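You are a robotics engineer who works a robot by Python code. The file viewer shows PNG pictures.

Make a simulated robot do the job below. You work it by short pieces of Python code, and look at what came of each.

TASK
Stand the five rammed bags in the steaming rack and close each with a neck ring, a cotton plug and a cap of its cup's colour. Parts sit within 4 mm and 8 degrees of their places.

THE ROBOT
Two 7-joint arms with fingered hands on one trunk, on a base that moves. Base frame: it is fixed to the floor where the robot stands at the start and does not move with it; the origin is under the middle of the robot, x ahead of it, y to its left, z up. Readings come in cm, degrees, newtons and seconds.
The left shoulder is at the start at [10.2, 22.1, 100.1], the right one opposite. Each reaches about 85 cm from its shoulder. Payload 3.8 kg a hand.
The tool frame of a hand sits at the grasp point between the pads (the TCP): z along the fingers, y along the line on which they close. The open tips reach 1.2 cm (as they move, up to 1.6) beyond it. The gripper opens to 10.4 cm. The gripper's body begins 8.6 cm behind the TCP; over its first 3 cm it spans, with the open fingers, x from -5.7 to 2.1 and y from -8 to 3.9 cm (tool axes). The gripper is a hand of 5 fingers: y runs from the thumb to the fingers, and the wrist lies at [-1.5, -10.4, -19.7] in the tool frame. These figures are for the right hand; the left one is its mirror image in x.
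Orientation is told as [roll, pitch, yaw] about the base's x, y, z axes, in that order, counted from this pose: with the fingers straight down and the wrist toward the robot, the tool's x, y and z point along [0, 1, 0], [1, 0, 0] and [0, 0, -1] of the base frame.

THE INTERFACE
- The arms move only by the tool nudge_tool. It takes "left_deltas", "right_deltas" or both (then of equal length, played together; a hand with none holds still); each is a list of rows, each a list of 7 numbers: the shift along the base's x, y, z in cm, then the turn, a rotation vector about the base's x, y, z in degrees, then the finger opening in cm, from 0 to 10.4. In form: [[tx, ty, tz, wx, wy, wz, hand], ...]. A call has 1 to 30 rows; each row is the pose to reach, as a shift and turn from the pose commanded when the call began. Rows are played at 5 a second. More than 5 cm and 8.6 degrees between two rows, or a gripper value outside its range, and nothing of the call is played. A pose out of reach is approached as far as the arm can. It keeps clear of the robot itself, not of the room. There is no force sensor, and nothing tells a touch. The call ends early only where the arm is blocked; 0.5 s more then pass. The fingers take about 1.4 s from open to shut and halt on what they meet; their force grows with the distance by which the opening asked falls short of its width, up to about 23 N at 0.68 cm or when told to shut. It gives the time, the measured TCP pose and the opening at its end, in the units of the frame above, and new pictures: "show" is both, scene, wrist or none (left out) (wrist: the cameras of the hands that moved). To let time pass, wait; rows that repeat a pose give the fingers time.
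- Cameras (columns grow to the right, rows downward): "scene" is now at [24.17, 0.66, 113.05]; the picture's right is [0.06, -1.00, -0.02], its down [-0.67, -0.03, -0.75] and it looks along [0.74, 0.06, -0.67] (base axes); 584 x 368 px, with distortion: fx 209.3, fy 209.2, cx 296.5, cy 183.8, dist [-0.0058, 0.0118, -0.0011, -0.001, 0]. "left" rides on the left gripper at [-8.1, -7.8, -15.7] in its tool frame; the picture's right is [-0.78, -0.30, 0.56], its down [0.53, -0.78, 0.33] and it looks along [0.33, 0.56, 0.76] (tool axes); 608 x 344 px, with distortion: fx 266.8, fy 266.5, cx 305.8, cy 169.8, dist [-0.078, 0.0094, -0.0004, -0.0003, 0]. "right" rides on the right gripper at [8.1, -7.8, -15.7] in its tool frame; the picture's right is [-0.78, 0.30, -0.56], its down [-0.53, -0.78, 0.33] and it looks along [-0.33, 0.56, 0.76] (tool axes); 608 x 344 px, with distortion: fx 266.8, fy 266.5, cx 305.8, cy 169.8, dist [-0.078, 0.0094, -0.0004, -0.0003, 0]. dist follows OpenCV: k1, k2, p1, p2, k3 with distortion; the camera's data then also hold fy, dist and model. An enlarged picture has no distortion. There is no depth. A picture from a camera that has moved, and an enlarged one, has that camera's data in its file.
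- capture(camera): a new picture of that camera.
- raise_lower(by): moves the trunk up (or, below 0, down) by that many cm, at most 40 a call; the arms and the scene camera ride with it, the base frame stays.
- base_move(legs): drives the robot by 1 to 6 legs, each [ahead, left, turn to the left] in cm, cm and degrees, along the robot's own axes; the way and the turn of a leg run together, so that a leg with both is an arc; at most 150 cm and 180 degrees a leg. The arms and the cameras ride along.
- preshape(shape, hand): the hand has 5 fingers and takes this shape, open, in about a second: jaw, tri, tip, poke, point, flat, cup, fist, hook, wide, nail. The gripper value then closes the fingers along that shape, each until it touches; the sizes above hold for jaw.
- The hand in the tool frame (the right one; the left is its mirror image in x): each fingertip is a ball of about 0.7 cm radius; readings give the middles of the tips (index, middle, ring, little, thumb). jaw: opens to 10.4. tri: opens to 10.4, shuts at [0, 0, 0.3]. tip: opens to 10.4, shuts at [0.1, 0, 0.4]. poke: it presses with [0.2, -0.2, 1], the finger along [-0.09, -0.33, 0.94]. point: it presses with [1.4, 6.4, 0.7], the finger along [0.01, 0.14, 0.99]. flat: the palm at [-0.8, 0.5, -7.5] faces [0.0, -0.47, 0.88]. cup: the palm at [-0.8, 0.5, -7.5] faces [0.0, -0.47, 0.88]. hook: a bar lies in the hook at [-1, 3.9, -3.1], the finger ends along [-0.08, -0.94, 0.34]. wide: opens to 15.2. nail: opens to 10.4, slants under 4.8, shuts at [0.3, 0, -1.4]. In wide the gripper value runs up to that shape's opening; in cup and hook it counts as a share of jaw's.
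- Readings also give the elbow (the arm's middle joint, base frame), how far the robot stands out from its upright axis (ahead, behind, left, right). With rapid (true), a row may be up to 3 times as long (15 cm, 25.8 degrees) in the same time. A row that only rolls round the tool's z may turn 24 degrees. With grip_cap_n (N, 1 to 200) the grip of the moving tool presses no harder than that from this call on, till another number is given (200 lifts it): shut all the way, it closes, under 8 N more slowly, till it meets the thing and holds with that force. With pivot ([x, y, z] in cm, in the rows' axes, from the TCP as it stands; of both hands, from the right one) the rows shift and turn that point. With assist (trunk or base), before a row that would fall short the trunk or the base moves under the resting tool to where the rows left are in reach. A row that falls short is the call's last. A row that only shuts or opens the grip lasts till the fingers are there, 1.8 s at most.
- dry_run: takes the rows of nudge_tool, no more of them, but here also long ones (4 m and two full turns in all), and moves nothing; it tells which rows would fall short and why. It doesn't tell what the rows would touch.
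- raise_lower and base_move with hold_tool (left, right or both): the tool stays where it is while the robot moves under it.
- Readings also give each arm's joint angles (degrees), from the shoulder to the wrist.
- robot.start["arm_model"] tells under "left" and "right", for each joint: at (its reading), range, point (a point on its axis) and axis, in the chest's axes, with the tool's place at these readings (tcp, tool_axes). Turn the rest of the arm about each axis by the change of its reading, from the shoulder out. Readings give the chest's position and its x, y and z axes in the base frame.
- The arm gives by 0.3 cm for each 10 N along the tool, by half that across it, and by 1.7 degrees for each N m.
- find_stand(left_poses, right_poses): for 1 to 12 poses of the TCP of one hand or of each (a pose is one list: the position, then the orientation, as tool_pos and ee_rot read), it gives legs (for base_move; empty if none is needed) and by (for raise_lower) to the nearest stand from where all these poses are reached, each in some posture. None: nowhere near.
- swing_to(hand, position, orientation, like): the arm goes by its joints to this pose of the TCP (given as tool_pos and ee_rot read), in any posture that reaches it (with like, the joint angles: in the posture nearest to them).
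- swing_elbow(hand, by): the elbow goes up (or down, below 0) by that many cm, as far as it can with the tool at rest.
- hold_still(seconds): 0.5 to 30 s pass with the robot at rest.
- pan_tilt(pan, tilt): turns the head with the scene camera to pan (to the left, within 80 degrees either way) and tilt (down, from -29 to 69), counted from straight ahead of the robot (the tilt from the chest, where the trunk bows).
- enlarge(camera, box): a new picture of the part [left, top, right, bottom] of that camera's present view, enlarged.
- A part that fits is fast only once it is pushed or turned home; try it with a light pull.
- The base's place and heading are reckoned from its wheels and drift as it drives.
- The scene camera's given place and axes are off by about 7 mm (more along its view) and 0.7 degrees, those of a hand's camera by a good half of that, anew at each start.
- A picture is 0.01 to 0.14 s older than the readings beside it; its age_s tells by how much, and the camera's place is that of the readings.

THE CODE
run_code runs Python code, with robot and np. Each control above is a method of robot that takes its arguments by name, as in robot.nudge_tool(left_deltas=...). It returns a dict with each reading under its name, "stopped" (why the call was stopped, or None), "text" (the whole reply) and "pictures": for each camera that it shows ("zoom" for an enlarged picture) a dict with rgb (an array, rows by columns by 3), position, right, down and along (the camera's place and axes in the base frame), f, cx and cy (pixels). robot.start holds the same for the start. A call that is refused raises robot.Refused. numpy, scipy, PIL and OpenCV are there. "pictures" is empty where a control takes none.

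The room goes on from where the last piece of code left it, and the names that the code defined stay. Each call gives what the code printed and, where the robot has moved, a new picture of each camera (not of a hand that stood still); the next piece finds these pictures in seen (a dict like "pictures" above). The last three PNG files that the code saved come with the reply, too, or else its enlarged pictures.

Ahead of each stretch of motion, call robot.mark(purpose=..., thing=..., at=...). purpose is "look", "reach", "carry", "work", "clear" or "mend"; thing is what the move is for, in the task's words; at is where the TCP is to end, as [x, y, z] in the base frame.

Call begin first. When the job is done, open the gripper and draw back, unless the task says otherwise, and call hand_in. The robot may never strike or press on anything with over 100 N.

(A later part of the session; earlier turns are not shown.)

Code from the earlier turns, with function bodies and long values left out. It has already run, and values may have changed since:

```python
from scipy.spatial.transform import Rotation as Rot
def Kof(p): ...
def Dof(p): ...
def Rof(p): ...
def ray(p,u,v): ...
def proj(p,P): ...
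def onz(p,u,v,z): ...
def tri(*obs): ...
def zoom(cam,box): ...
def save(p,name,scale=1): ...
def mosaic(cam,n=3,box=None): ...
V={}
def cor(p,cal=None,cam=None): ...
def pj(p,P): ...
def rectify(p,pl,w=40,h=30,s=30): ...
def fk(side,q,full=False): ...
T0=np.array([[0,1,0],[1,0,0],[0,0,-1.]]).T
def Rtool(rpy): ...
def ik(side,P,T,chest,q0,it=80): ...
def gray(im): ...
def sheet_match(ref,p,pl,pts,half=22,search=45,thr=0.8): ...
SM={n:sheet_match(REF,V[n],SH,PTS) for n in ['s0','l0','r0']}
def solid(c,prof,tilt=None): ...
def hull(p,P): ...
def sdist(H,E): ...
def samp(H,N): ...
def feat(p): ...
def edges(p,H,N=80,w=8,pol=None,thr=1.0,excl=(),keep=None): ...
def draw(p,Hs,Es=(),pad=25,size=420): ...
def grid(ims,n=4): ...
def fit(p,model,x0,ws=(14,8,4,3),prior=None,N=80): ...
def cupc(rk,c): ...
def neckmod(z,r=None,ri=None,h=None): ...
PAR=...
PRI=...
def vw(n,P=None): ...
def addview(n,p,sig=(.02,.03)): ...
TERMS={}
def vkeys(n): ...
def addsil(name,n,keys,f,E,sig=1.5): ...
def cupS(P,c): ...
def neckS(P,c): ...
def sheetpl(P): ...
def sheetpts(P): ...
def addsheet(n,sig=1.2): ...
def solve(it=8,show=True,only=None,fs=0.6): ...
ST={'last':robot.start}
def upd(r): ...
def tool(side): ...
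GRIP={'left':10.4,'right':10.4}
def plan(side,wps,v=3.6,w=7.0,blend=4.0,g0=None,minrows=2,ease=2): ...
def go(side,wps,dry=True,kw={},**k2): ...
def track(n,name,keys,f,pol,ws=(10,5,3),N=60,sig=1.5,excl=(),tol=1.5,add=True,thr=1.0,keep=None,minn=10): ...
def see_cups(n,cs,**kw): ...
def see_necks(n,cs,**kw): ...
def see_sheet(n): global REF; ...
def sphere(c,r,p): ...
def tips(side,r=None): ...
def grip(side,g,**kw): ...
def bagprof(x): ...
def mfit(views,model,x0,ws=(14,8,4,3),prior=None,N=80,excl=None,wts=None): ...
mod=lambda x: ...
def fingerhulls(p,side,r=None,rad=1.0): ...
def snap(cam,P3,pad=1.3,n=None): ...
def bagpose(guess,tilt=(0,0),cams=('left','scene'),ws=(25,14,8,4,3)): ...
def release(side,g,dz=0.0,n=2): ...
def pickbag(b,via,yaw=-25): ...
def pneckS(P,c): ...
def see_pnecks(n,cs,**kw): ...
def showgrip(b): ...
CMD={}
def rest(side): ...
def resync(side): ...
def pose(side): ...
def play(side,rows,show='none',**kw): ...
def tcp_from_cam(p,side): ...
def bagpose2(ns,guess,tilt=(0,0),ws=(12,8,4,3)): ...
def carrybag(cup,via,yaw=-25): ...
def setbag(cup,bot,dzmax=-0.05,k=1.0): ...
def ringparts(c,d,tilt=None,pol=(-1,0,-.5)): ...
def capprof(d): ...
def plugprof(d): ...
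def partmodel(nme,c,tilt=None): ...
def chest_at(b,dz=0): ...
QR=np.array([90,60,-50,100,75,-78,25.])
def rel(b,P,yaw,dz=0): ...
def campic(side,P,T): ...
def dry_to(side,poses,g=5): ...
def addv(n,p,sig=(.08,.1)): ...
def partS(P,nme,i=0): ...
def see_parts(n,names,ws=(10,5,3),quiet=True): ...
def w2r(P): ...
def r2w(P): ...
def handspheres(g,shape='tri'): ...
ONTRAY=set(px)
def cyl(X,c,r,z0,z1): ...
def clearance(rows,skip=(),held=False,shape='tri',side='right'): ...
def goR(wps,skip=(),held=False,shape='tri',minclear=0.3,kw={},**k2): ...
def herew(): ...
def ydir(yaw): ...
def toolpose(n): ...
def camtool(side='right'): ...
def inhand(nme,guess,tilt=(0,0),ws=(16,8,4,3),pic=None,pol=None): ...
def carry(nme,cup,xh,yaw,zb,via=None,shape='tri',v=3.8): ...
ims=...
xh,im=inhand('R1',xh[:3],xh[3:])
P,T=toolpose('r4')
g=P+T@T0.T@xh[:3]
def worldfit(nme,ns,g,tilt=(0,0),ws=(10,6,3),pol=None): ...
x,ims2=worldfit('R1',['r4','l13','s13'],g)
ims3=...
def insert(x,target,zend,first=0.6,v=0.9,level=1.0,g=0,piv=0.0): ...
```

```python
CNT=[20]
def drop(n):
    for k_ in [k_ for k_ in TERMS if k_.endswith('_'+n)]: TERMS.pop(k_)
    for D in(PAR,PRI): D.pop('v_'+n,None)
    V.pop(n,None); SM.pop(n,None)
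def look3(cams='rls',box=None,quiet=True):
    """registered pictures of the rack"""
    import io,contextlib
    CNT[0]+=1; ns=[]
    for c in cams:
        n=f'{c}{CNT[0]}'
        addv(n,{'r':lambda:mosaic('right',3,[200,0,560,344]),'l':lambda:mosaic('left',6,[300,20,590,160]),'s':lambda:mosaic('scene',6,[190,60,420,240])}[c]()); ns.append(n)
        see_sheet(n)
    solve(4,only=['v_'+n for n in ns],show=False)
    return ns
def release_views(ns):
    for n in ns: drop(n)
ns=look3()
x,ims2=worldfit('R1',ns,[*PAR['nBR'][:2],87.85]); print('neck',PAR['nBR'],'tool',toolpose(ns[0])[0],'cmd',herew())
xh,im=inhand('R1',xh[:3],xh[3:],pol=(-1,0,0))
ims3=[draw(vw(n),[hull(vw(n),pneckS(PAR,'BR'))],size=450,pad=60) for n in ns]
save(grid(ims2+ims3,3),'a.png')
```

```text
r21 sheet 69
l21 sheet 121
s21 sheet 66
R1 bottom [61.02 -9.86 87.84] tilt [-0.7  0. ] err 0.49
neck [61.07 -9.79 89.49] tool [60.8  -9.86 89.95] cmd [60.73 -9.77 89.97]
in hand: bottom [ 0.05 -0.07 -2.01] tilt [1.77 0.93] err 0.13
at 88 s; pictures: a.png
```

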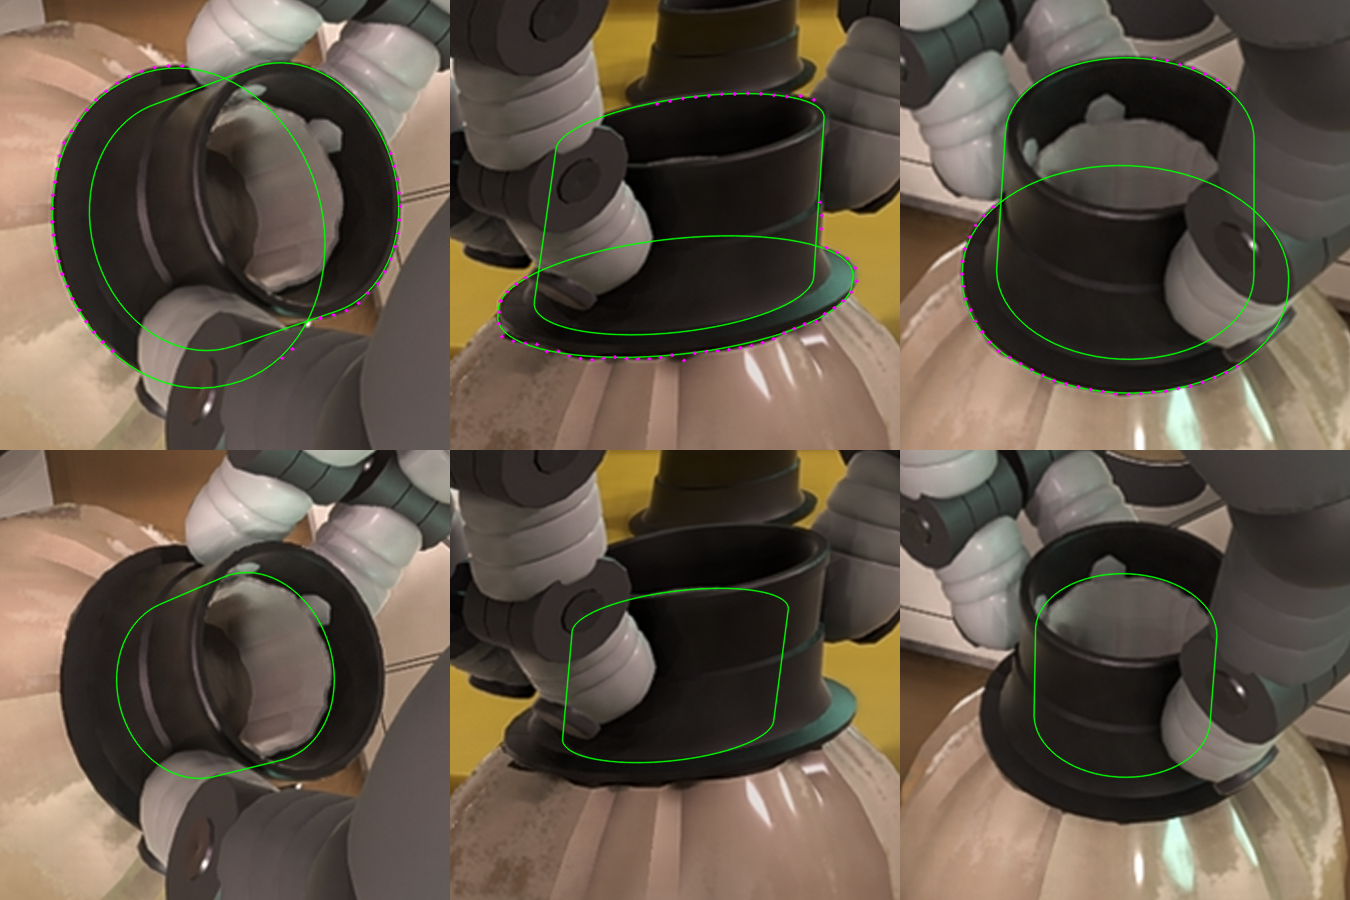

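```python
release_views(ns)
play('right',np.array([[0,0,-0.2,0,0,0,0]]*2,float))
ns=look3('rl'); x,ims2=worldfit('R1',ns,[*PAR['nBR'][:2],87.8]); print('tool',toolpose(ns[0])[0],'cmd',herew()); xh,im=inhand('R1',xh[:3],xh[3:],pol=(-1,0,0)); release_views(ns)
robot.mark(purpose='clear',thing='neck ring',at=list(pose('right')[0]+[0,0,5]))
release('right',4.9,0,n=3)
def short(d): return [(k,v) for k,v in d.items() if k not in('stopped','pictures','text') and 'fingertips' not in k]
def W(P,yaw): return [*w2r(P),0,0,yaw]
for c in('BM','BL','FL','FR'):
    d=dry_to('right',[W([61,-10,96],55),W([80,-37,88],20),W([85,-37,78.4],20),W([85,-37,85],20),W([66,-26,95.5],40),W(np.r_[PAR['n'+c][:2],96],58),W(np.r_[PAR['n'+c][:2],90],58)]); print(c,short(d))
save(grid(ims2,3),'a.png')
```

```text
right t 88.7 cmd [ 60.72 -10.04  89.77] pos [60.83, -10.22, 89.89] rot [-2.2, -1.8, 55.0] gap 2.42 rows 2 q [-32. 143.  66. 120.  88. -49.  48.]
r22 sheet 68
l22 sheet 122
R1 bottom [61.03 -9.88 87.83] tilt [-1.13  0.33] err 0.45
tool [60.82 -9.86 89.92] cmd [60.73 -9.77 89.77]
in hand: bottom [ 0.03 -0.07 -1.97] tilt [1.41 0.95] err 0.15
right t 90.6 cmd [ 60.72 -10.04  89.77] pos [60.82, -10.19, 89.7] rot [-2.0, -1.6, 55.0] gap 4.95 rows 3 q [-32. 143.  66. 120.  88. -49.  48.]
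BM [('right hand would fall short', 'row 6, 7 (row 6: joint 2 at its end (1 is at the shoulder); short by 6.8 cm and 5.0 degrees; another posture of the arm reaches the last pose; with assist the robot looks for a place from which the rows are in reach)')]
BL [('right hand would fall short', 'row 6, 7 (row 6: joint 2 at its end (1 is at the shoulder); short by 17.2 cm and 9.0 degrees; another posture of the arm reaches the last pose; with assist the robot looks for a place from which the rows are in reach)')]
FL [('right hand would fall short', 'row 6, 7 (row 6: joint 2 at its end (1 is at the shoulder); short by 13.2 cm and 7.0 degrees; another posture of the arm reaches the last pose; with assist the robot looks for a place from which the rows are in reach)')]
FR [('right hand would fall short', 'row 6, 7 (row 6: joint 2 at its end (1 is at the shoulder); short by 2.6 cm and 2.0 degrees; another posture of the arm reaches the last pose; with assist the robot looks for a place from which the rows are in reach)')]
at 91 s; pictures: scene, right, a.png
```

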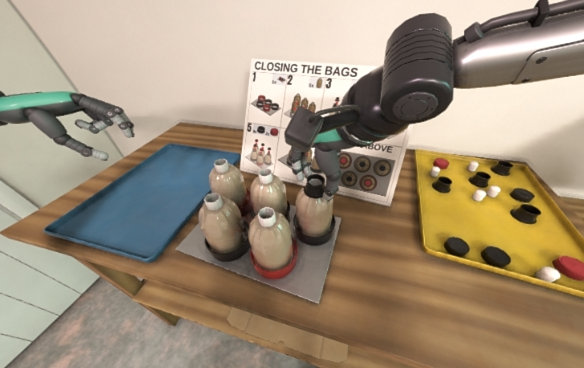

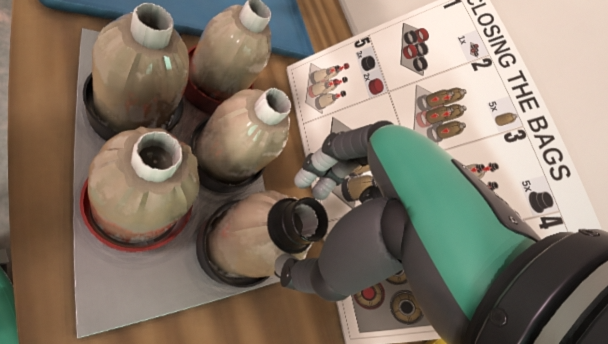

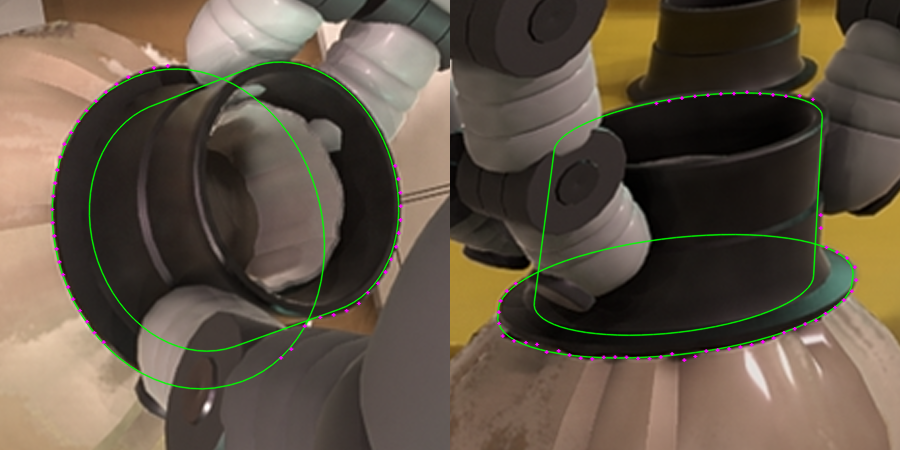

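```python
r=ST['last']; CHN=(np.array(r['chest position']),np.array(r['chest axes']).T); qn=np.array(r['right_joint angles'])
def fkw(q):
    P,T,pts,ax=fk('right',q,True); return CHN[1]@P+CHN[0],CHN[1]@T,pts@CHN[1].T+CHN[0]
def swingsim(qa,qb):
    for t in np.linspace(0,1,11):
        P,T,pts=fkw(qa+(qb-qa)*t); S=handspheres(5); X=P+S[:,:3]@T.T
        print(round(t,1),'tcp',P.round(0),'rpy',Rot.from_matrix(T@T0.T).as_euler('xyz',degrees=True).round(0),'elbow',pts[3].round(0),'wrist',pts[5].round(0),'lowest',round((X[:,2]-S[:,3]).min(),1))
for A,ya in (([62,-12,97],55),([68,-32,97],30)):
    qa,e,m,el=ik('right',w2r(A),Rtool([0,0,ya]),CHN,qn,25); print('A',qa.round(0),e)
    for Bp,yb in (([82,-38,90],15),):
        qb,e,m,el=ik('right',w2r(Bp),Rtool([0,0,yb]),CHN,QR); print('B',qb.round(0),e,el)
        swingsim(qa,qb)
```

```text
A [-28. 139.  72. 113. 104. -57.  34.] 2.0838761193632263e-14
B [ 98.  67. -61. 100.  69. -78.  32.] 1.9306568847189206e-14 [ 49.07 -63.62  98.87]
0.0 tcp [ 62. -12.  97.] rpy [ 0. -0. 55.] elbow [ 51. -54. 116.] wrist [ 57. -22. 117.] lowest 95.9
0.1 tcp [ 69. -21. 100.] rpy [-6. -3. 42.] elbow [ 47. -58. 117.] wrist [ 60. -28. 119.] lowest 98.5
0.2 tcp [ 74. -31. 102.] rpy [-8. -6. 29.] elbow [ 43. -62. 116.] wrist [ 63. -36. 121.] lowest 100.9
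0.3 tcp [ 76. -40. 103.] rpy [-7. -9. 18.] elbow [ 40. -66. 114.] wrist [ 64. -43. 121.] lowest 101.8
0.4 tcp [ 77. -47. 102.] rpy [-3. -9.  9.] elbow [ 38. -68. 111.] wrist [ 64. -50. 120.] lowest 100.9
0.5 tcp [ 78. -52. 100.] rpy [ 1. -8.  3.] elbow [ 37. -70. 108.] wrist [ 65. -54. 118.] lowest 98.3
0.6 tcp [ 78. -53.  96.] rpy [ 5. -6.  1.] elbow [ 38. -70. 104.] wrist [ 66. -57. 115.] lowest 95.0
0.7 tcp [ 79. -52.  93.] rpy [ 7. -3.  1.] elbow [ 40. -70. 101.] wrist [ 68. -56. 112.] lowest 91.9
0.8 tcp [ 80. -48.  91.] rpy [ 8. -1.  5.] elbow [ 43. -68.  99.] wrist [ 70. -53. 110.] lowest 89.6
0.9 tcp [ 81. -43.  90.] rpy [ 5. -0. 10.] elbow [ 46. -66.  98.] wrist [ 71. -49. 109.] lowest 88.5
1.0 tcp [ 82. -38.  90.] rpy [ 0. -0. 15.] elbow [ 49. -64.  99.] wrist [ 72. -43. 110.] lowest 88.9
A [-14. 108.  59. 122.  95. -71.  36.] 2.1491916514027326e-14
B [ 98.  67. -61. 100.  69. -78.  32.] 1.9306568847189206e-14 [ 49.07 -63.62  98.87]
0.0 tcp [ 68. -32.  97.] rpy [ 0. -0. 30.] elbow [ 43. -67. 109.] wrist [ 59. -39. 117.] lowest 95.9
0.1 tcp [ 70. -37.  97.] rpy [ 0. -1. 23.] elbow [ 41. -68. 108.] wrist [ 61. -43. 117.] lowest 96.2
0.2 tcp [ 72. -41.  97.] rpy [ 2. -2. 17.] elbow [ 40. -69. 106.] wrist [ 62. -47. 116.] lowest 95.9
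0.3 tcp [ 73. -45.  96.] rpy [ 4. -3. 12.] elbow [ 39. -70. 104.] wrist [ 63. -50. 115.] lowest 95.0
0.4 tcp [ 75. -47.  95.] rpy [ 6. -2.  9.] elbow [ 39. -70. 102.] wrist [ 64. -52. 114.] lowest 93.6
0.5 tcp [ 76. -47.  93.] rpy [ 8. -1.  7.] elbow [ 40. -70. 100.] wrist [ 65. -53. 112.] lowest 92.1
0.6 tcp [ 77. -47.  92.] rpy [10. -1.  7.] elbow [ 41. -69.  98.] wrist [ 67. -53. 111.] lowest 90.4
0.7 tcp [ 78. -45.  90.] rpy [9. 0. 8.] elbow [ 43. -68.  97.] wrist [ 68. -51. 110.] lowest 89.2
0.8 tcp [ 79. -43.  90.] rpy [ 8.  0. 10.] elbow [ 45. -67.  97.] wrist [ 70. -49. 109.] lowest 88.4
0.9 tcp [ 81. -41.  89.] rpy [ 5.  0. 13.] elbow [ 47. -65.  98.] wrist [ 71. -46. 109.] lowest 88.3
1.0 tcp [ 82. -38.  90.] rpy [ 0. -0. 15.] elbow [ 49. -64.  99.] wrist [ 72. -43. 110.] lowest 88.9
at 91 s; pictures: none, as the robot has not moved
```

```python
p=herew()
tg=np.r_[PAR['R2'],PAR['zt'][0]+1.7+0.38]-0.1*ydir(20)
robot.mark(purpose='reach',thing='second neck ring',at=list(w2r(tg)))
r=goR([(p+[0,0,6],[0,0,54],4.9),([68,-32,96],[0,0,30],4.9)],skip=['BR'],v=3.8,blend=3,ease=2)
Bp=w2r(tg+[-0.5,0,10]); qb,e,m,el=ik('right',Bp,Rtool([0,0,20]),CHN,QR); print(qb.round(0))
swingsim(np.array(r['right_joint angles']),qb)
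r=upd(robot.swing_to(hand='right',position=[float(a) for a in Bp],orientation=[0,0,20],like=[float(a) for a in qb])); print(r['text'])
```

```text
clear [('BM', 3.2), ('FR', 6.2), ('FL', 11.3), ('sheet', 12.1)]
right t 93.0 cmd [ 67.77 -32.34  96.  ] pos [67.73, -32.55, 95.86] rot [0.2, 0.2, 30.0] gap 4.95 rows 10 q [-17. 106.  61. 123.  93. -71.  36.]
[ 95.  63. -60.  93.  70. -74.  24.]
0.0 tcp [ 68. -33.  96.] rpy [ 0. -0. 30.] elbow [ 43. -67. 108.] wrist [ 59. -39. 116.] lowest 95.1
0.1 tcp [ 70. -37.  97.] rpy [ 1. -2. 23.] elbow [ 41. -68. 107.] wrist [ 61. -43. 116.] lowest 95.4
0.2 tcp [ 73. -42.  96.] rpy [ 3. -3. 17.] elbow [ 40. -69. 105.] wrist [ 62. -47. 115.] lowest 95.1
0.3 tcp [ 74. -45.  95.] rpy [ 5. -3. 12.] elbow [ 39. -70. 103.] wrist [ 64. -51. 114.] lowest 94.0
0.4 tcp [ 76. -47.  94.] rpy [ 8. -3. 10.] elbow [ 39. -70. 101.] wrist [ 65. -53. 113.] lowest 92.5
0.5 tcp [ 77. -48.  92.] rpy [10. -2.  9.] elbow [ 40. -70.  99.] wrist [ 67. -54. 111.] lowest 90.7
0.6 tcp [ 78. -47.  90.] rpy [11. -1.  9.] elbow [ 42. -69.  97.] wrist [ 69. -54. 109.] lowest 88.9
0.7 tcp [ 80. -45.  89.] rpy [11. -0. 11.] elbow [ 44. -68.  96.] wrist [ 70. -52. 108.] lowest 87.4
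0.8 tcp [ 81. -43.  88.] rpy [ 9.  0. 14.] elbow [ 46. -66.  96.] wrist [ 72. -50. 107.] lowest 86.6
0.9 tcp [ 83. -40.  88.] rpy [ 6.  0. 17.] elbow [ 48. -64.  96.] wrist [ 74. -46. 107.] lowest 86.5
1.0 tcp [ 84. -38.  88.] rpy [ 0. -0. 20.] elbow [ 50. -62.  98.] wrist [ 75. -43. 108.] lowest 87.2
time: 97.0
left_tool_pos: [55.32, 28.85, 93.53]
left_ee_rot: [-25.4, -24.9, -22.0]
left_finger_gap: 4.57
left_shape: tri
left_fingertips: [[-0.79, 2.99, 0.43], [0.85, 3.05, 0.35], [2.47, -0.63, -5.59], [3.62, -0.7, -6.16], [-0.04, -3.0, 0.33]]
left_joint angles: [72.7, 77.6, -37.6, 75.3, 139.0, -76.1, -42.4]
left_elbow: [15.3, 28.86, 97.31]
right_tool_pos: [83.99, -37.52, 88.22]
right_ee_rot: [-0.1, 0.0, 19.8]
right_finger_gap: 4.95
right_shape: tri
right_fingertips: [[0.93, 3.15, 0.36], [-0.81, 3.2, 0.43], [-2.44, -0.74, -5.53], [-3.58, -0.92, -6.2], [-0.04, -3.34, 0.31]]
right_joint angles: [93.1, 62.4, -56.7, 93.4, 68.5, -75.6, 23.9]
right_elbow: [50.57, -62.07, 97.23]
trunk travel left (down, up): [-10.1, 35.6]
robot x, y, heading: [12.21, -24.33, 16.3]
stands out: [71.7, 37.1, 63.1, 54.1]
chest position: [18.56, -22.55, 101.41]
chest axes: [[0.9067, 0.2694, -0.3245], [-0.2848, 0.9586, 0.0], [0.3111, 0.0924, 0.9459]]
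head pan, tilt: [3.8, 22.8]
at 97 s; pictures: scene, right
```

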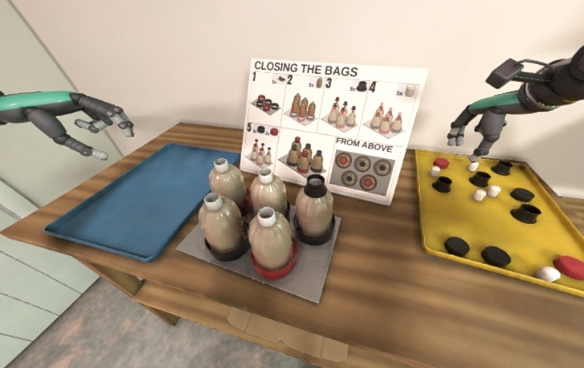

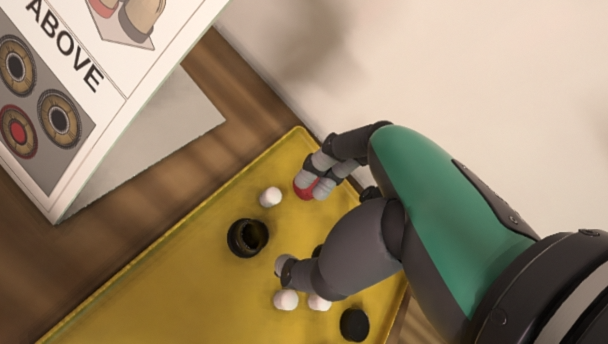

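```python
CMD['right']=(Bp.copy(),Rot.from_euler('xyz',[0,0,20],degrees=True))
def clear_at(P,yaw,g,skip,shape='tri'):
    old=CMD['right'],GRIP['right']; CMD['right']=(w2r(P),Rot.from_euler('z',yaw,degrees=True)); GRIP['right']=g
    c=clearance(np.array([[0,0,2,0,0,0,g]]),skip,shape=shape); CMD['right'],GRIP['right']=old; return c
def yawtable(nme,z,g,yaws=range(-30,91,15),shape='tri',gone=()):
    P=np.r_[PAR[nme],z]; print(nme,P)
    for y in yaws:
        q,e,m,el=ik('right',w2r(P),Rtool([0,0,y]),CHN,QR,50)
        print('  ',y,clear_at(P,y,g,[nme,*gone],shape)[:2],'ik',round(e,1),round(m),q.round(0))
yawtable('R2',78.35,4.6); yawtable('R3',78.35,4.6); yawtable('R4',78.35,4.6,gone=['R2','R3']); yawtable('R5',78.35,4.6,gone=['R2','R3','R4'])
```

```text
R2 [ 84.92 -36.98  78.35]
   -30 [('sheet', -1.9), ('P4', 1.0)] ik 0.0 24 [ 92.  53. -71.  92.  43. -91.  81.]
   -15 [('P4', 0.3), ('sheet', 0.7)] ik 0.0 33 [ 87.  57. -66.  95.  45. -82.  67.]
   0 [('P4', -0.1), ('sheet', 3.3)] ik 0.0 42 [ 84.  60. -62.  96.  51. -73.  51.]
   15 [('P4', 0.1), ('D2', 4.5)] ik 0.0 49 [ 81.  62. -58.  94.  59. -66.  32.]
   30 [('P4', -0.1), ('P2', 3.6)] ik 0.0 53 [ 79.  62. -55.  90.  70. -62.  10.]
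   45 [('P4', 0.2), ('P2', 2.5)] ik 0.0 52 [ 79.  61. -52.  84.  82. -63. -12.]
   60 [('P4', 0.8), ('P2', 1.6)] ik 0.0 46 [ 80.  57. -50.  76.  91. -69. -33.]
   75 [('P2', 1.3), ('P4', 1.7)] ik 0.0 38 [ 83.  52. -50.  66.  97. -77. -53.]
   90 [('P2', 1.6), ('P4', 2.5)] ik 0.0 28 [ 89.  46. -53.  54. 100. -87. -70.]
R3 [ 80.11 -52.25  78.35]
   -30 [('K3', 1.4), ('P3', 4.0)] ik 0.0 35 [ 76.  81. -58. 107.  50. -80.  74.]
   -15 [('K3', 1.6), ('P3', 3.2)] ik 0.0 37 [ 72.  85. -55. 107.  56. -68.  59.]
   0 [('K3', 1.4), ('P3', 2.4)] ik 0.0 39 [ 70.  88. -53. 105.  65. -58.  40.]
   15 [('K3', 1.6), ('P3', 1.9)] ik 0.0 43 [ 68.  89. -52. 101.  79. -51.  17.]
   30 [('P3', 1.9), ('K3', 2.1)] ik 0.0 48 [ 67.  88. -50.  96.  93. -51.  -8.]
   45 [('P3', 1.9), ('K3', 2.8)] ik 0.0 55 [ 66.  85. -48.  89. 105. -57. -31.]
   60 [('P3', 1.9), ('P2', 3.1)] ik 0.0 47 [ 67.  79. -44.  80. 109. -68. -50.]
   75 [('P3', 2.3), ('P2', 3.1)] ik 0.0 34 [ 71.  72. -43.  71. 110. -81. -66.]
   90 [('P3', 3.1), ('P2', 3.1)] ik 0.0 23 [ 80.  66. -48.  60. 109. -92. -81.]
R4 [ 90.33 -46.23  78.35]
   -30 [('P5', 0.9), ('P2', 1.6)] ik 0.0 34 [ 88.  56. -64.  79.  43. -81.  66.]
   -15 [('P5', 0.3), ('P3', 0.8)] ik 0.0 42 [ 85.  60. -60.  81.  49. -73.  51.]
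   0 [('P3', -0.2), ('P5', 0.4)] ik 0.0 49 [ 82.  62. -56.  80.  57. -66.  33.]
   15 [('P3', -0.6), ('P5', 0.3)] ik 0.0 53 [ 81.  62. -53.  76.  68. -62.  12.]
   30 [('P3', -0.4), ('P5', 0.4)] ik 0.0 53 [ 81.  61. -51.  70.  79. -62. -11.]
   45 [('P3', 0.5), ('P5', 0.9)] ik 0.0 47 [ 83.  56. -49.  60.  88. -68. -34.]
   60 [('P3', 1.5), ('P5', 1.8)] ik 0.0 38 [ 88.  50. -48.  47.  93. -77. -55.]
   75 [('K3', 1.9), ('P3', 2.4)] ik 0.0 19 [ 98.  39. -49.  21.  92. -87. -80.]
   90 [('K3', 2.4), ('P3', 3.1)] ik 2.1 17 [ 99.  37. -48.  19.  89. -95. -93.]
R5 [ 97.72 -52.85  78.35]
   -30 [('wall', 2.8), ('P5', 3.7)] ik 0.0 43 [ 93.  45. -59.  45.  42. -70.  47.]
   -15 [('wall', 2.5), ('K3', 4.2)] ik 0.0 45 [ 91.  48. -56.  47.  50. -64.  29.]
   0 [('wall', 2.5), ('K3', 3.8)] ik 0.0 42 [ 91.  48. -53.  44.  60. -60.   8.]
   15 [('wall', 2.5), ('K3', 3.8)] ik 0.0 32 [ 93.  45. -50.  34.  71. -60. -17.]
   30 [('wall', 1.8), ('K3', 4.4)] ik 0.7 15 [ 99.  39. -46.  17.  76. -65. -45.]
   45 [('wall', 1.3), ('P5', 3.9)] ik 2.8 20 [ 97.  42. -45.  22.  82. -71. -58.]
   60 [('wall', 1.2), ('P5', 3.0)] ik 5.1 0 [106.  34. -47.   2.  82. -79. -81.]
   75 [('wall', 1.4), ('P5', 2.5)] ik 7.3 2 [107.  35. -48.   4.  83. -87. -92.]
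   90 [('wall', 1.2), ('P5', 2.2)] ik 8.7 6 [ 106.   36.  -49.    8.   84.  -92. -102.]
at 97 s; pictures: none, as the robot has not moved
```

```python
def grasp_pt(nme,yaw,h,yoff=0.1): return np.r_[PAR[nme],PAR['zt'][0]+h]-yoff*ydir(yaw)
tg=grasp_pt('R2',65,2.08)
r=goR([(tg+[0,0,4.5],[0,0,65],4.6),(tg,[0,0,65],4.6)],skip=['R2'],v=3.0,w=8,blend=1.2,ease=2)
xo,im0=inhand('R2',[0.1,0,-2.08]); assert np.linalg.norm(xo[:2]-[0.1,0])<0.35 and abs(xo[2]+2.08)<0.3
r=grip('right',0,grip_cap_n=12)
xh,im=inhand('R2',xo[:3]); assert 2.2<r['right_finger_gap']<2.9
save(grid([im0,im],2),'a.png')
r=carry('R2','BM',xh,58,90.7,via=[[68,-27,95.5]])
```

```text
clear [('P4', 1.1), ('P2', 1.4), ('P3', 5.2), ('D2', 5.9)]
right t 99.4 cmd [ 84.6  -37.58  78.34] pos [84.57, -37.48, 78.33] rot [0.2, -0.2, 64.8] gap 4.59 rows 9 q [ 83.  56. -54.  73.  95. -70. -40.]
in hand: bottom [ 0.05 -0.06 -1.99] tilt [-0.53 -0.44] err 0.14
right grip 2.62 pos [84.58, -37.48, 78.35] [0.2, -0.2, 64.8] tips [[0.94, 1.94, 0.42], [-0.89, 1.89, 0.42], [-0.02, -2.09, 0.31]]
in hand: bottom [-0.01 -0.02 -2.02] tilt [0.37 0.03] err 0.11
clear [('P4', 1.3), ('P2', 2.2), ('BR', 2.3), ('sheet', 4.9)]
right t 104.8 cmd [60.92 -0.33 92.72] pos [60.94, -0.3, 92.68] rot [0.2, -0.1, 58.1] gap 2.44 rows 18 q [107.  18. -68.  99.  69. -82.  37.]
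at 105 s; pictures: scene, right, a.png
```

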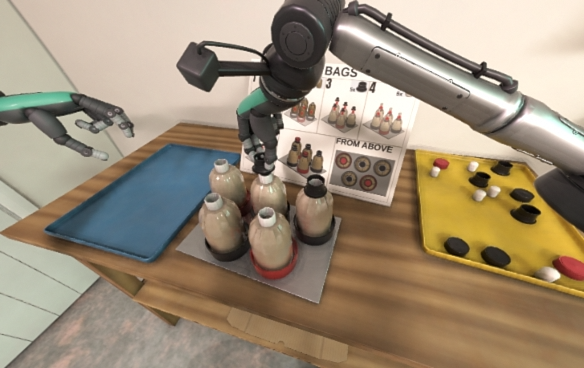

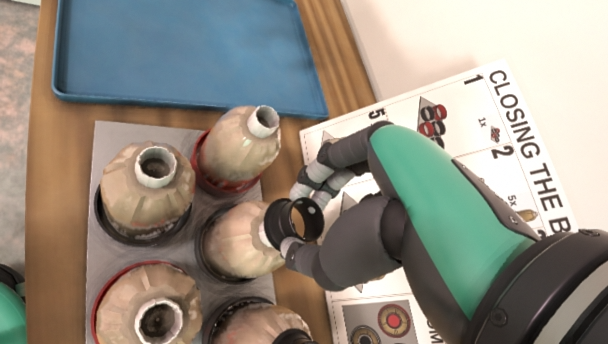

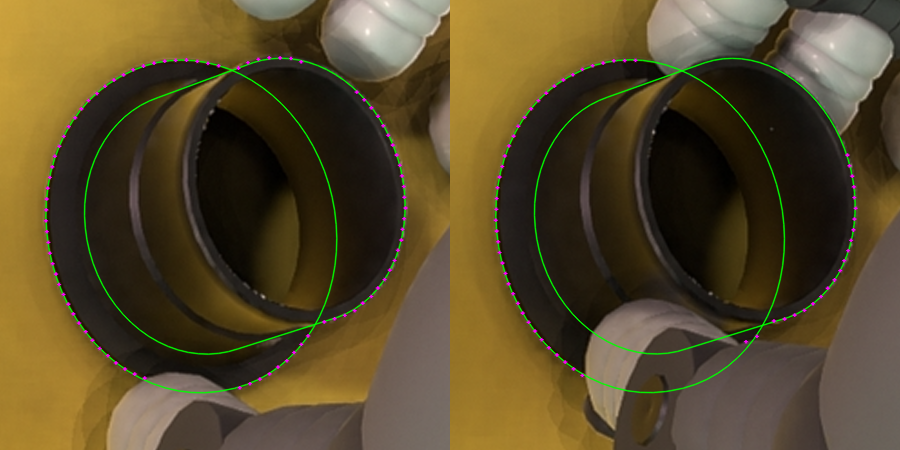

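```python
import io,contextlib
def quiet(f,*a,**k):
    with contextlib.redirect_stdout(io.StringIO()): return f(*a,**k)
def look3(cams='rls',bare=()):
    CNT[0]+=1; ns=[]
    for c in cams:
        n=f'{c}{CNT[0]}'
        addv(n,{'r':lambda:mosaic('right',3,[130,20,560,344]),'l':lambda:mosaic('left',6,[300,20,590,160]),'s':lambda:mosaic('scene',6,[190,60,420,240])}[c]()); ns.append(n)
        quiet(see_sheet,n)
    solve(4,only=['v_'+n for n in ns],show=False)
    for n in ns:
        quiet(see_pnecks,n,bare,ws=(6,3),minn=28)
    solve(4,only=['v_'+n for n in ns],show=False)
    print({n:(len(SM[n]),PAR['v_'+n].round(2).tolist()) for n in ns})
    return ns
def measure(nme,cup,xh,bare=(),cams='rls',pol=None):
    ns=look3(cams,bare)
    xh,im=inhand(nme,xh[:3],xh[3:],pol=pol)
    P,T=toolpose(ns[0]); Rw=T@T0.T; g=P+Rw@xh[:3]; tl=(Rot.from_matrix(Rw)*Rot.from_rotvec(np.radians([xh[3],xh[4],0]))).apply([0,0,1]); tl=np.degrees([-tl[1],tl[0]])
    print('tool',P,'cmd',herew(),'by hand camera',g,tl)
    x,ims2=worldfit(nme,ns,g,tl,pol=pol); print('target',PAR['n'+cup],'miss',PAR['n'+cup][:2]-x[:2])
    def tgS(): return pneckS(PAR,cup) if nme[0]=='R' else solid([*PAR['n'+cup][:2],PAR['n'+cup][2]-1.65+2.44],[(1.54,0)])
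    ims3=[draw(vw(n),[hull(vw(n),tgS())],size=450,pad=70) for n in ns]
    save(grid(ims2+ims3,len(ns)),'a.png'); ST['ns']=ns; return x,xh
x,xh=measure('R2','BM',xh,bare=['BL','FL','FR'])
```

```text
{'r23': (24, [0.27, 0.07, 0.05, 0.0, 0.06, -0.07]), 'l23': (106, [0.02, 0.02, -0.03, -0.09, 0.04, 0.0]), 's23': (111, [-0.01, -0.0, -0.03, 0.03, -0.01, 0.01])}
in hand: bottom [ 0.    0.12 -2.04] tilt [4.13 2.74] err 0.1
tool [60.82 -0.04 92.77] cmd [60.83 -0.06 92.72] by hand camera [60.71  0.03 90.73] [-0.11  5.21]
R2 bottom [60.75  0.03 90.66] tilt [-0.54  4.87] err 0.4
target [60.84 -0.08 89.49] miss [ 0.1  -0.11]
at 105 s; pictures: a.png
```

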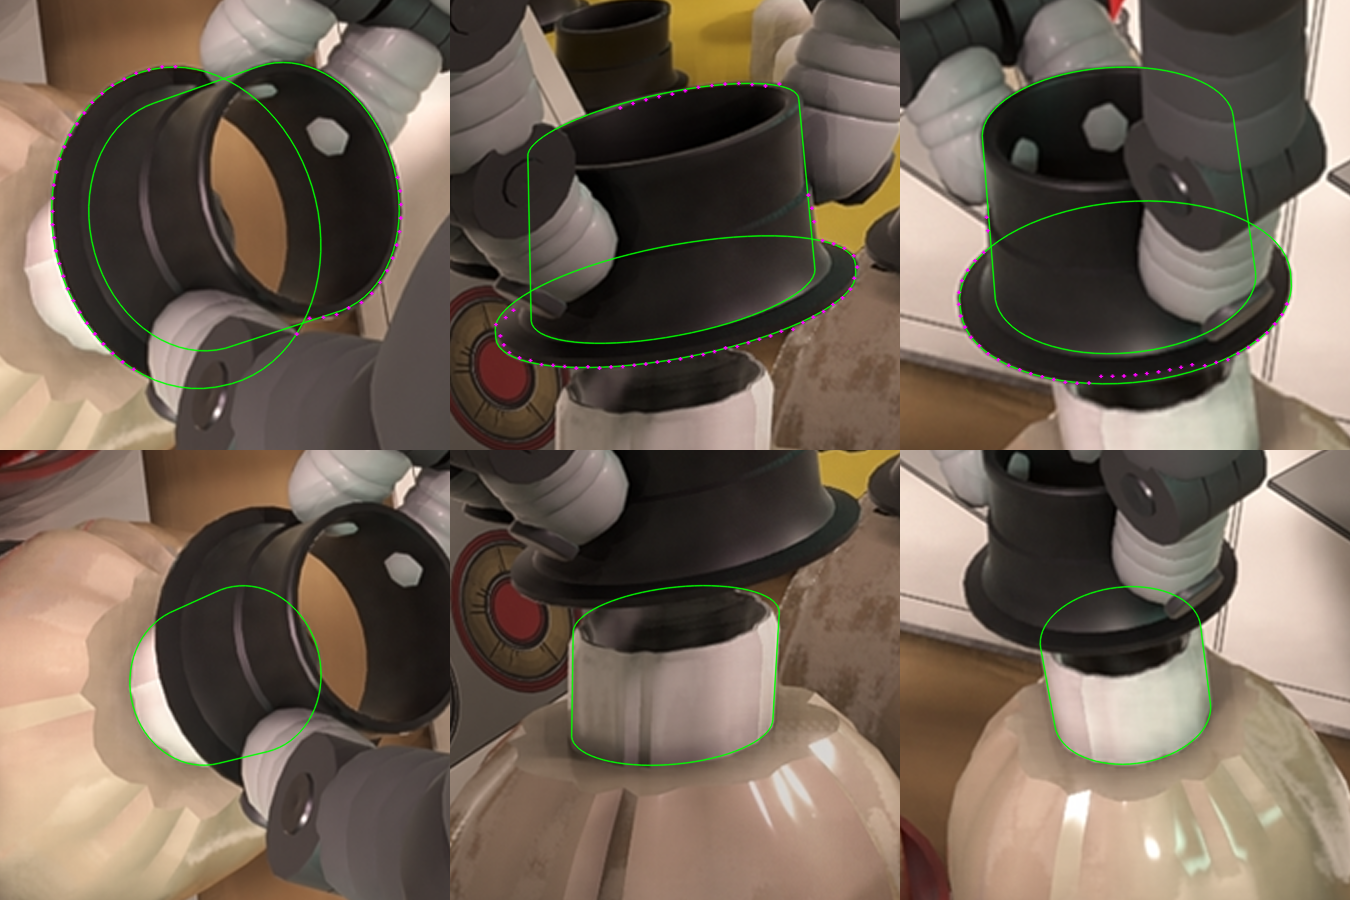

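```python
release_views(ST['ns'])
r=insert(x,PAR['nBM'],87.72)
def seated(nme,cup,z,tol=0.17,pol=None,cams='rl'):
    ns=look3(cams); x,ims=worldfit(nme,ns,[*PAR['n'+cup][:2],z],pol=pol); print('off',x[:3]-[*PAR['n'+cup][:2],z]); release_views(ns)
    save(grid(ims,3),'b.png'); assert abs(x[2]-z)<tol and np.linalg.norm(x[3:])<5,'not seated'; return x
xs=seated('R2','BM',87.84)
def letgo(g,thing):
    robot.mark(purpose='clear',thing=thing,at=list(pose('right')[0]+[0,0,5])); return release('right',g,0,n=3)
def reach(nme,yaw,h,g,via=None,skip=(),yoff=0.1,shape='tri',thing=None,minclear=0.3,up=6):
    p=herew(); tg=grasp_pt(nme,yaw,h,yoff); y0=pose('right')[1].as_euler('xyz',degrees=True)[2]
    robot.mark(purpose='reach',thing={'R':'neck ring','P':'cotton plug','K':'black cap','D':'red cap'}[nme[0]],at=list(w2r(tg)))
    via=via or [[66,-25,95.5]]
    pts=[np.r_[p[:2],max(p[2]+up,96.5)]]+[np.array(a,float) for a in via]+[tg+[0,0,7],tg]
    L=np.r_[0,np.cumsum([np.linalg.norm(b-a) for a,b in zip(pts[:-2],pts[1:-1])])]; ys=list(y0+(yaw-y0)*L/L[-1])+[yaw]
    r=goR([(a,[0,0,y],g) for a,y in zip(pts,ys)],skip=[nme,*skip],shape=shape,v=4.2,blend=[3]+[7]*len(via)+[3.5],ease=3,minclear=minclear)
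    xo,im0=inhand(nme,[yoff,0,-h]); ST['im0']=im0; save(im0,'a.png'); return xo
letgo(4.7,'neck ring')
xo=reach('R3',40,2.25,4.6,skip=['BM'])
```

```text
shift [-0.08 -0.13 -2.94] rpy [-3.88 -3.   58.1 ]
right t 106.3 cmd [60.84 -0.46 89.79] pos [60.88, -0.43, 89.89] rot [-3.7, -3.1, 58.2] gap 2.45 rows 6 q [105.  20. -71. 104.  62. -79.  39.]
{'r24': (22, [0.05, 0.05, -0.02, 0.03, -0.04, -0.03]), 'l24': (107, [-0.01, 0.02, -0.01, -0.06, 0.01, 0.03])}
R2 bottom [60.86 -0.05 87.87] tilt [-0.86 -0.79] err 0.31
off [0.02 0.03 0.03]
right t 108.1 cmd [60.84 -0.46 89.79] pos [60.84, -0.39, 89.81] rot [-3.7, -3.0, 58.2] gap 4.74 rows 3 q [105.  20. -71. 104.  62. -79.  39.]
clear [('P3', 2.2), ('K3', 2.6), ('FR', 3.0), ('BR', 3.1)]
right t 112.6 cmd [ 79.59 -52.78  78.51] pos [79.54, -52.71, 78.35] rot [-0.3, -0.2, 39.9] gap 4.58 rows 20 q [ 71.  87. -54.  92. 102. -54. -24.]
in hand: bottom [ 0.01 -0.12 -2.1 ] tilt [0.24 0.13] err 0.12
at 113 s; pictures: scene, right, b.png, a.png
```

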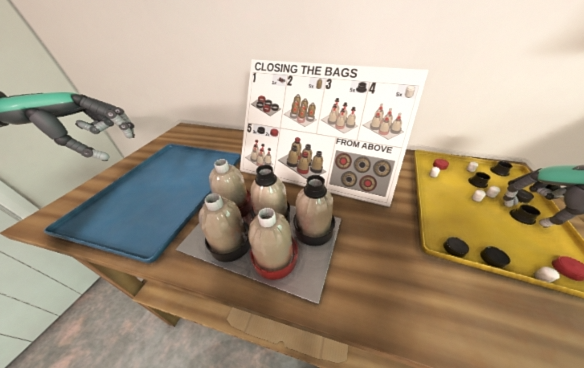

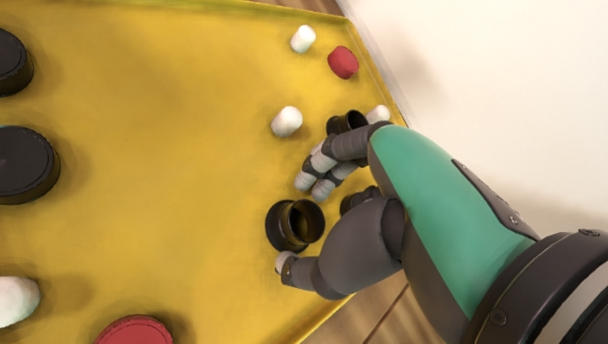

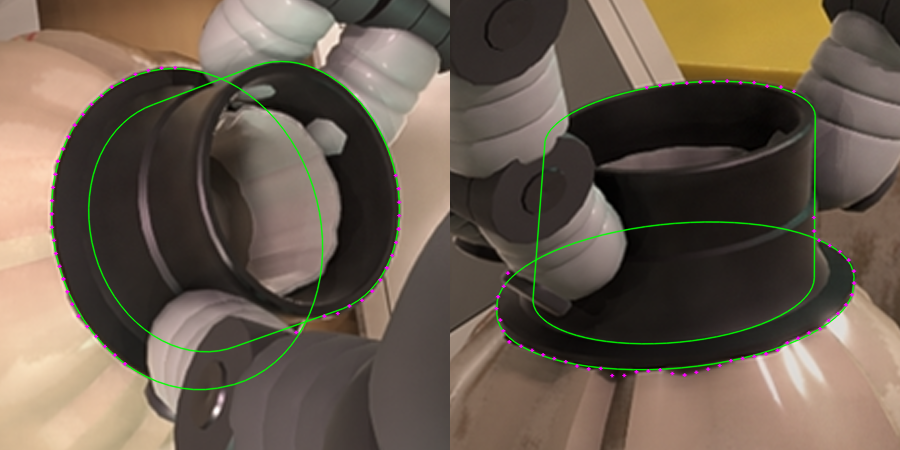

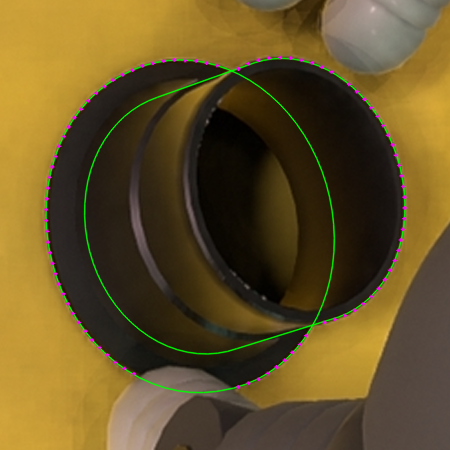

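```python
def take(nme,xo,cap,gaps):
    r=grip('right',0,grip_cap_n=cap); xh,im=inhand(nme,xo[:3]); assert gaps[0]<r['right_finger_gap']<gaps[1]; save(im,'b.png'); return xh
xh=take('R3',xo,10,(2.2,3.0))
r=carry('R3','BL',xh,60,90.7,via=[[67,-25,96]])
```

```text
right grip 2.51 pos [79.53, -52.71, 78.38] [-0.3, -0.2, 39.9] tips [[0.89, 1.61, 0.35], [-0.73, 2.03, 0.4], [-0.04, -2.5, 0.31]]
in hand: bottom [-0.12 -0.15 -2.17] tilt [ 0.03 -0.5 ] err 0.09
clear [('BM', 2.5), ('BR', 2.6), ('K3', 2.9), ('P3', 3.1)]
right t 119.2 cmd [60.96  9.92 92.87] pos [60.96, 9.91, 92.86] rot [0.2, -0.1, 60.0] gap 2.34 rows 23 q [109.  -2. -70.  74.  66. -78.  31.]
at 119 s; pictures: scene, right, b.png
```

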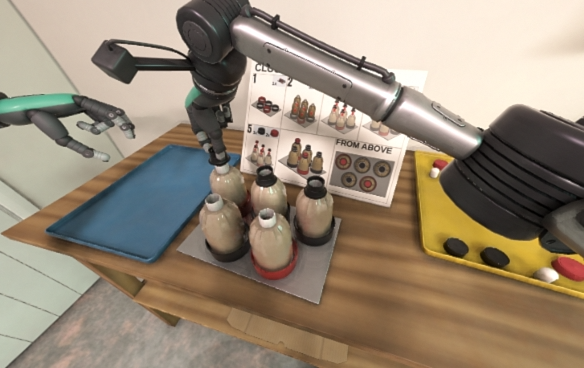

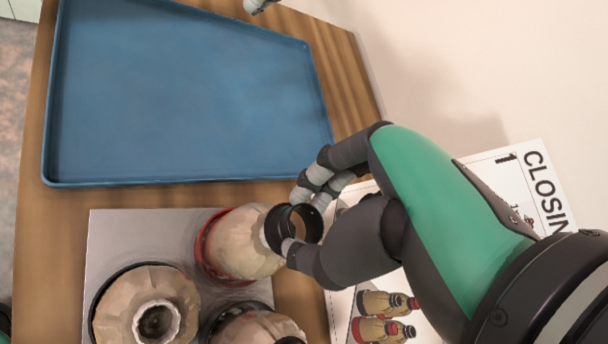

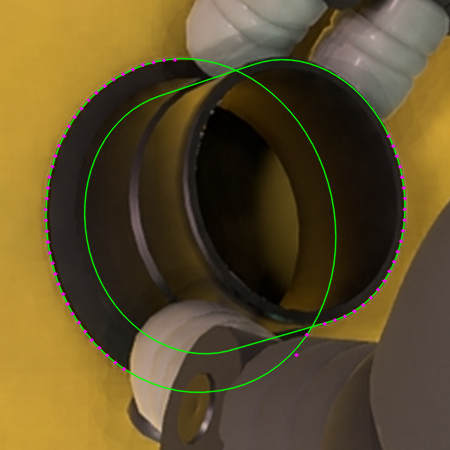

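```python
x,xh=measure('R3','BL',xh,bare=['FL','FR'])
```

```text
{'r25': (18, [0.13, 0.08, -0.06, 0.02, -0.03, 0.04]), 'l25': (58, [0.04, 0.04, -0.04, -0.11, 0.05, 0.01]), 's25': (100, [-0.01, 0.01, -0.03, 0.02, -0.0, 0.0])}
in hand: bottom [-0.19 -0.17 -2.29] tilt [2.05 0.76] err 0.08
tool [60.76 10.25 92.8 ] cmd [60.77 10.2  92.87] by hand camera [60.8  10.   90.51] [0.43 2.37]
R3 bottom [60.82 10.01 90.46] tilt [0.26 1.73] err 0.49
target [60.84 10.02 89.49] miss [0.02 0.01]
at 119 s; pictures: a.png
```

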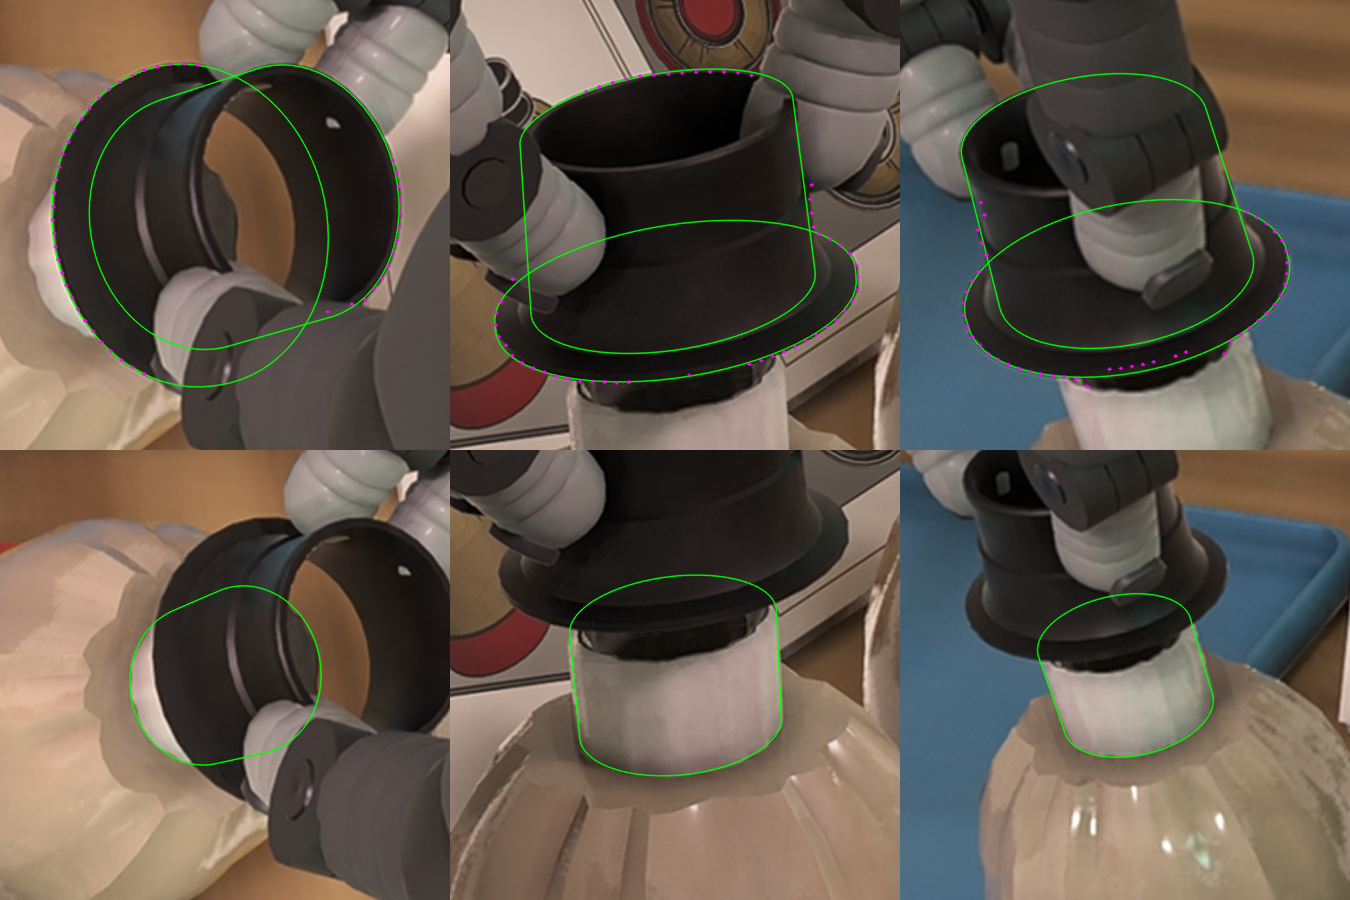

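```python
release_views(ST['ns'])
r=insert(x,PAR['nBL'],87.72); print('elbow',r['right_elbow'])
xs=seated('R3','BL',87.84)
letgo(4.7,'neck ring')
xo=reach('R4',60,2.2,4.6,skip=['BL'],via=[[67,-25,96]])
```

```text
shift [-0.05  0.02 -2.75] rpy [-1.63 -0.62 60.01]
right t 120.6 cmd [60.91  9.95 90.12] pos [60.95, 9.81, 90.13] rot [-1.4, -0.6, 60.1] gap 2.35 rows 5 q [108.  -1. -73.  77.  64. -75.  33.]
elbow [55.37, -31.34, 100.77]
{'r26': (16, [0.05, -0.02, 0.01, -0.03, -0.05, 0.01]), 'l26': (53, [0.01, -0.02, -0.04, -0.07, 0.02, 0.0])}
R3 bottom [60.89 10.02 87.88] tilt [-0.77 -1.56] err 0.48
off [0.05 0.   0.04]
right t 122.4 cmd [60.91  9.95 90.12] pos [60.95, 10.08, 90.01] rot [-1.4, -0.5, 59.9] gap 4.72 rows 3 q [108.  -1. -73.  77.  64. -75.  33.]
clear [('P3', 1.5), ('P5', 1.8), ('K3', 1.9), ('FL', 3.5)]
right t 127.5 cmd [ 89.9  -46.89  78.46] pos [89.83, -46.81, 78.32] rot [0.2, 0.0, 60.0] gap 4.68 rows 23 q [ 89.  51. -51.  47.  95. -76. -55.]
in hand: bottom [ 0.02 -0.07 -2.11] tilt [-0.29 -0.14] err 0.13
at 127 s; pictures: scene, right, b.png, a.png
```

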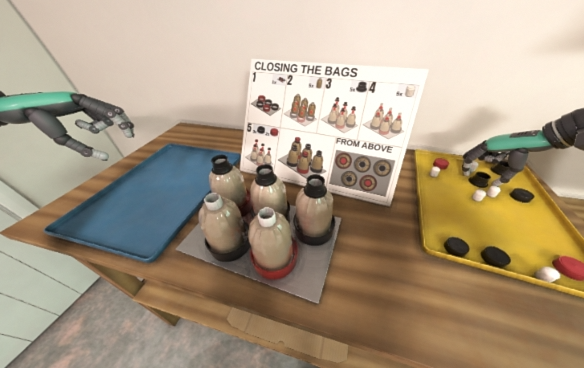

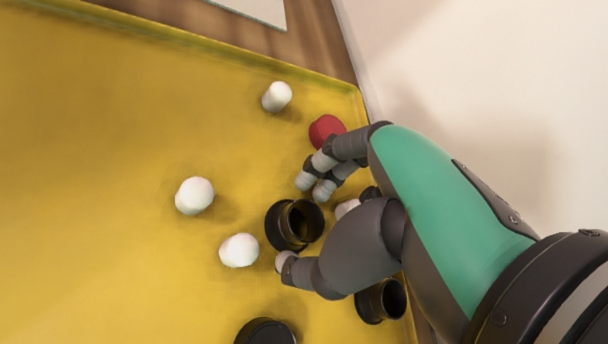

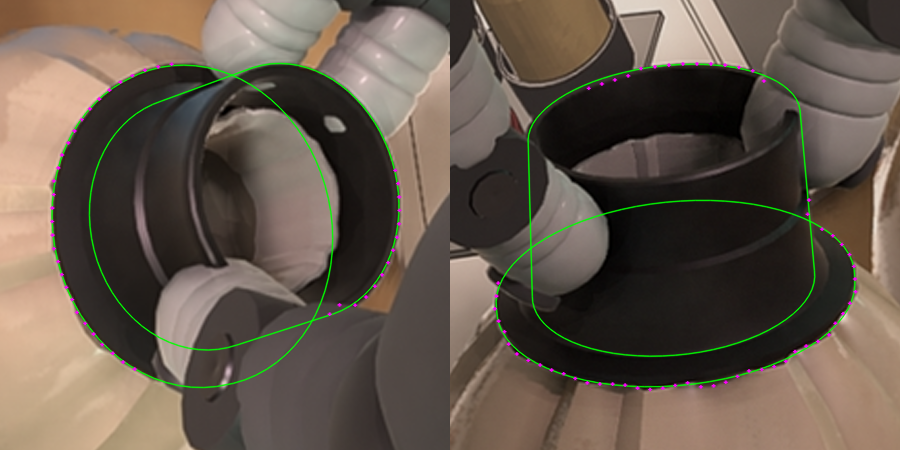

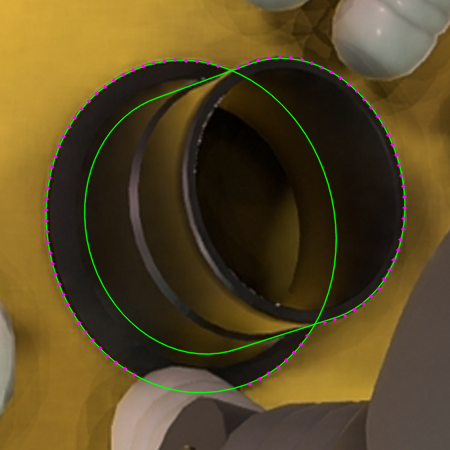

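```python
xh=take('R4',xo,10,(2.2,3.0))
r=carry('R4','FL',xh,65,90.7,via=[[66,-25,96]])
```

```text
right grip 2.74 pos [89.82, -46.82, 78.35] [0.2, 0.0, 60.0] tips [[0.79, 1.99, 0.39], [-0.89, 2.09, 0.44], [0.02, -1.99, 0.28]]
in hand: bottom [ 0.14 -0.11 -2.05] tilt [0.29 0.12] err 0.09
clear [('P3', 1.5), ('P5', 1.9), ('BR', 2.5), ('K3', 2.7)]
right t 134.0 cmd [51.89  4.8  92.75] pos [51.99, 4.8, 92.68] rot [0.2, 0.2, 65.0] gap 2.6 rows 23 q [109.   7. -70. 100.  68. -82.  42.]
at 134 s; pictures: scene, right, b.png
```

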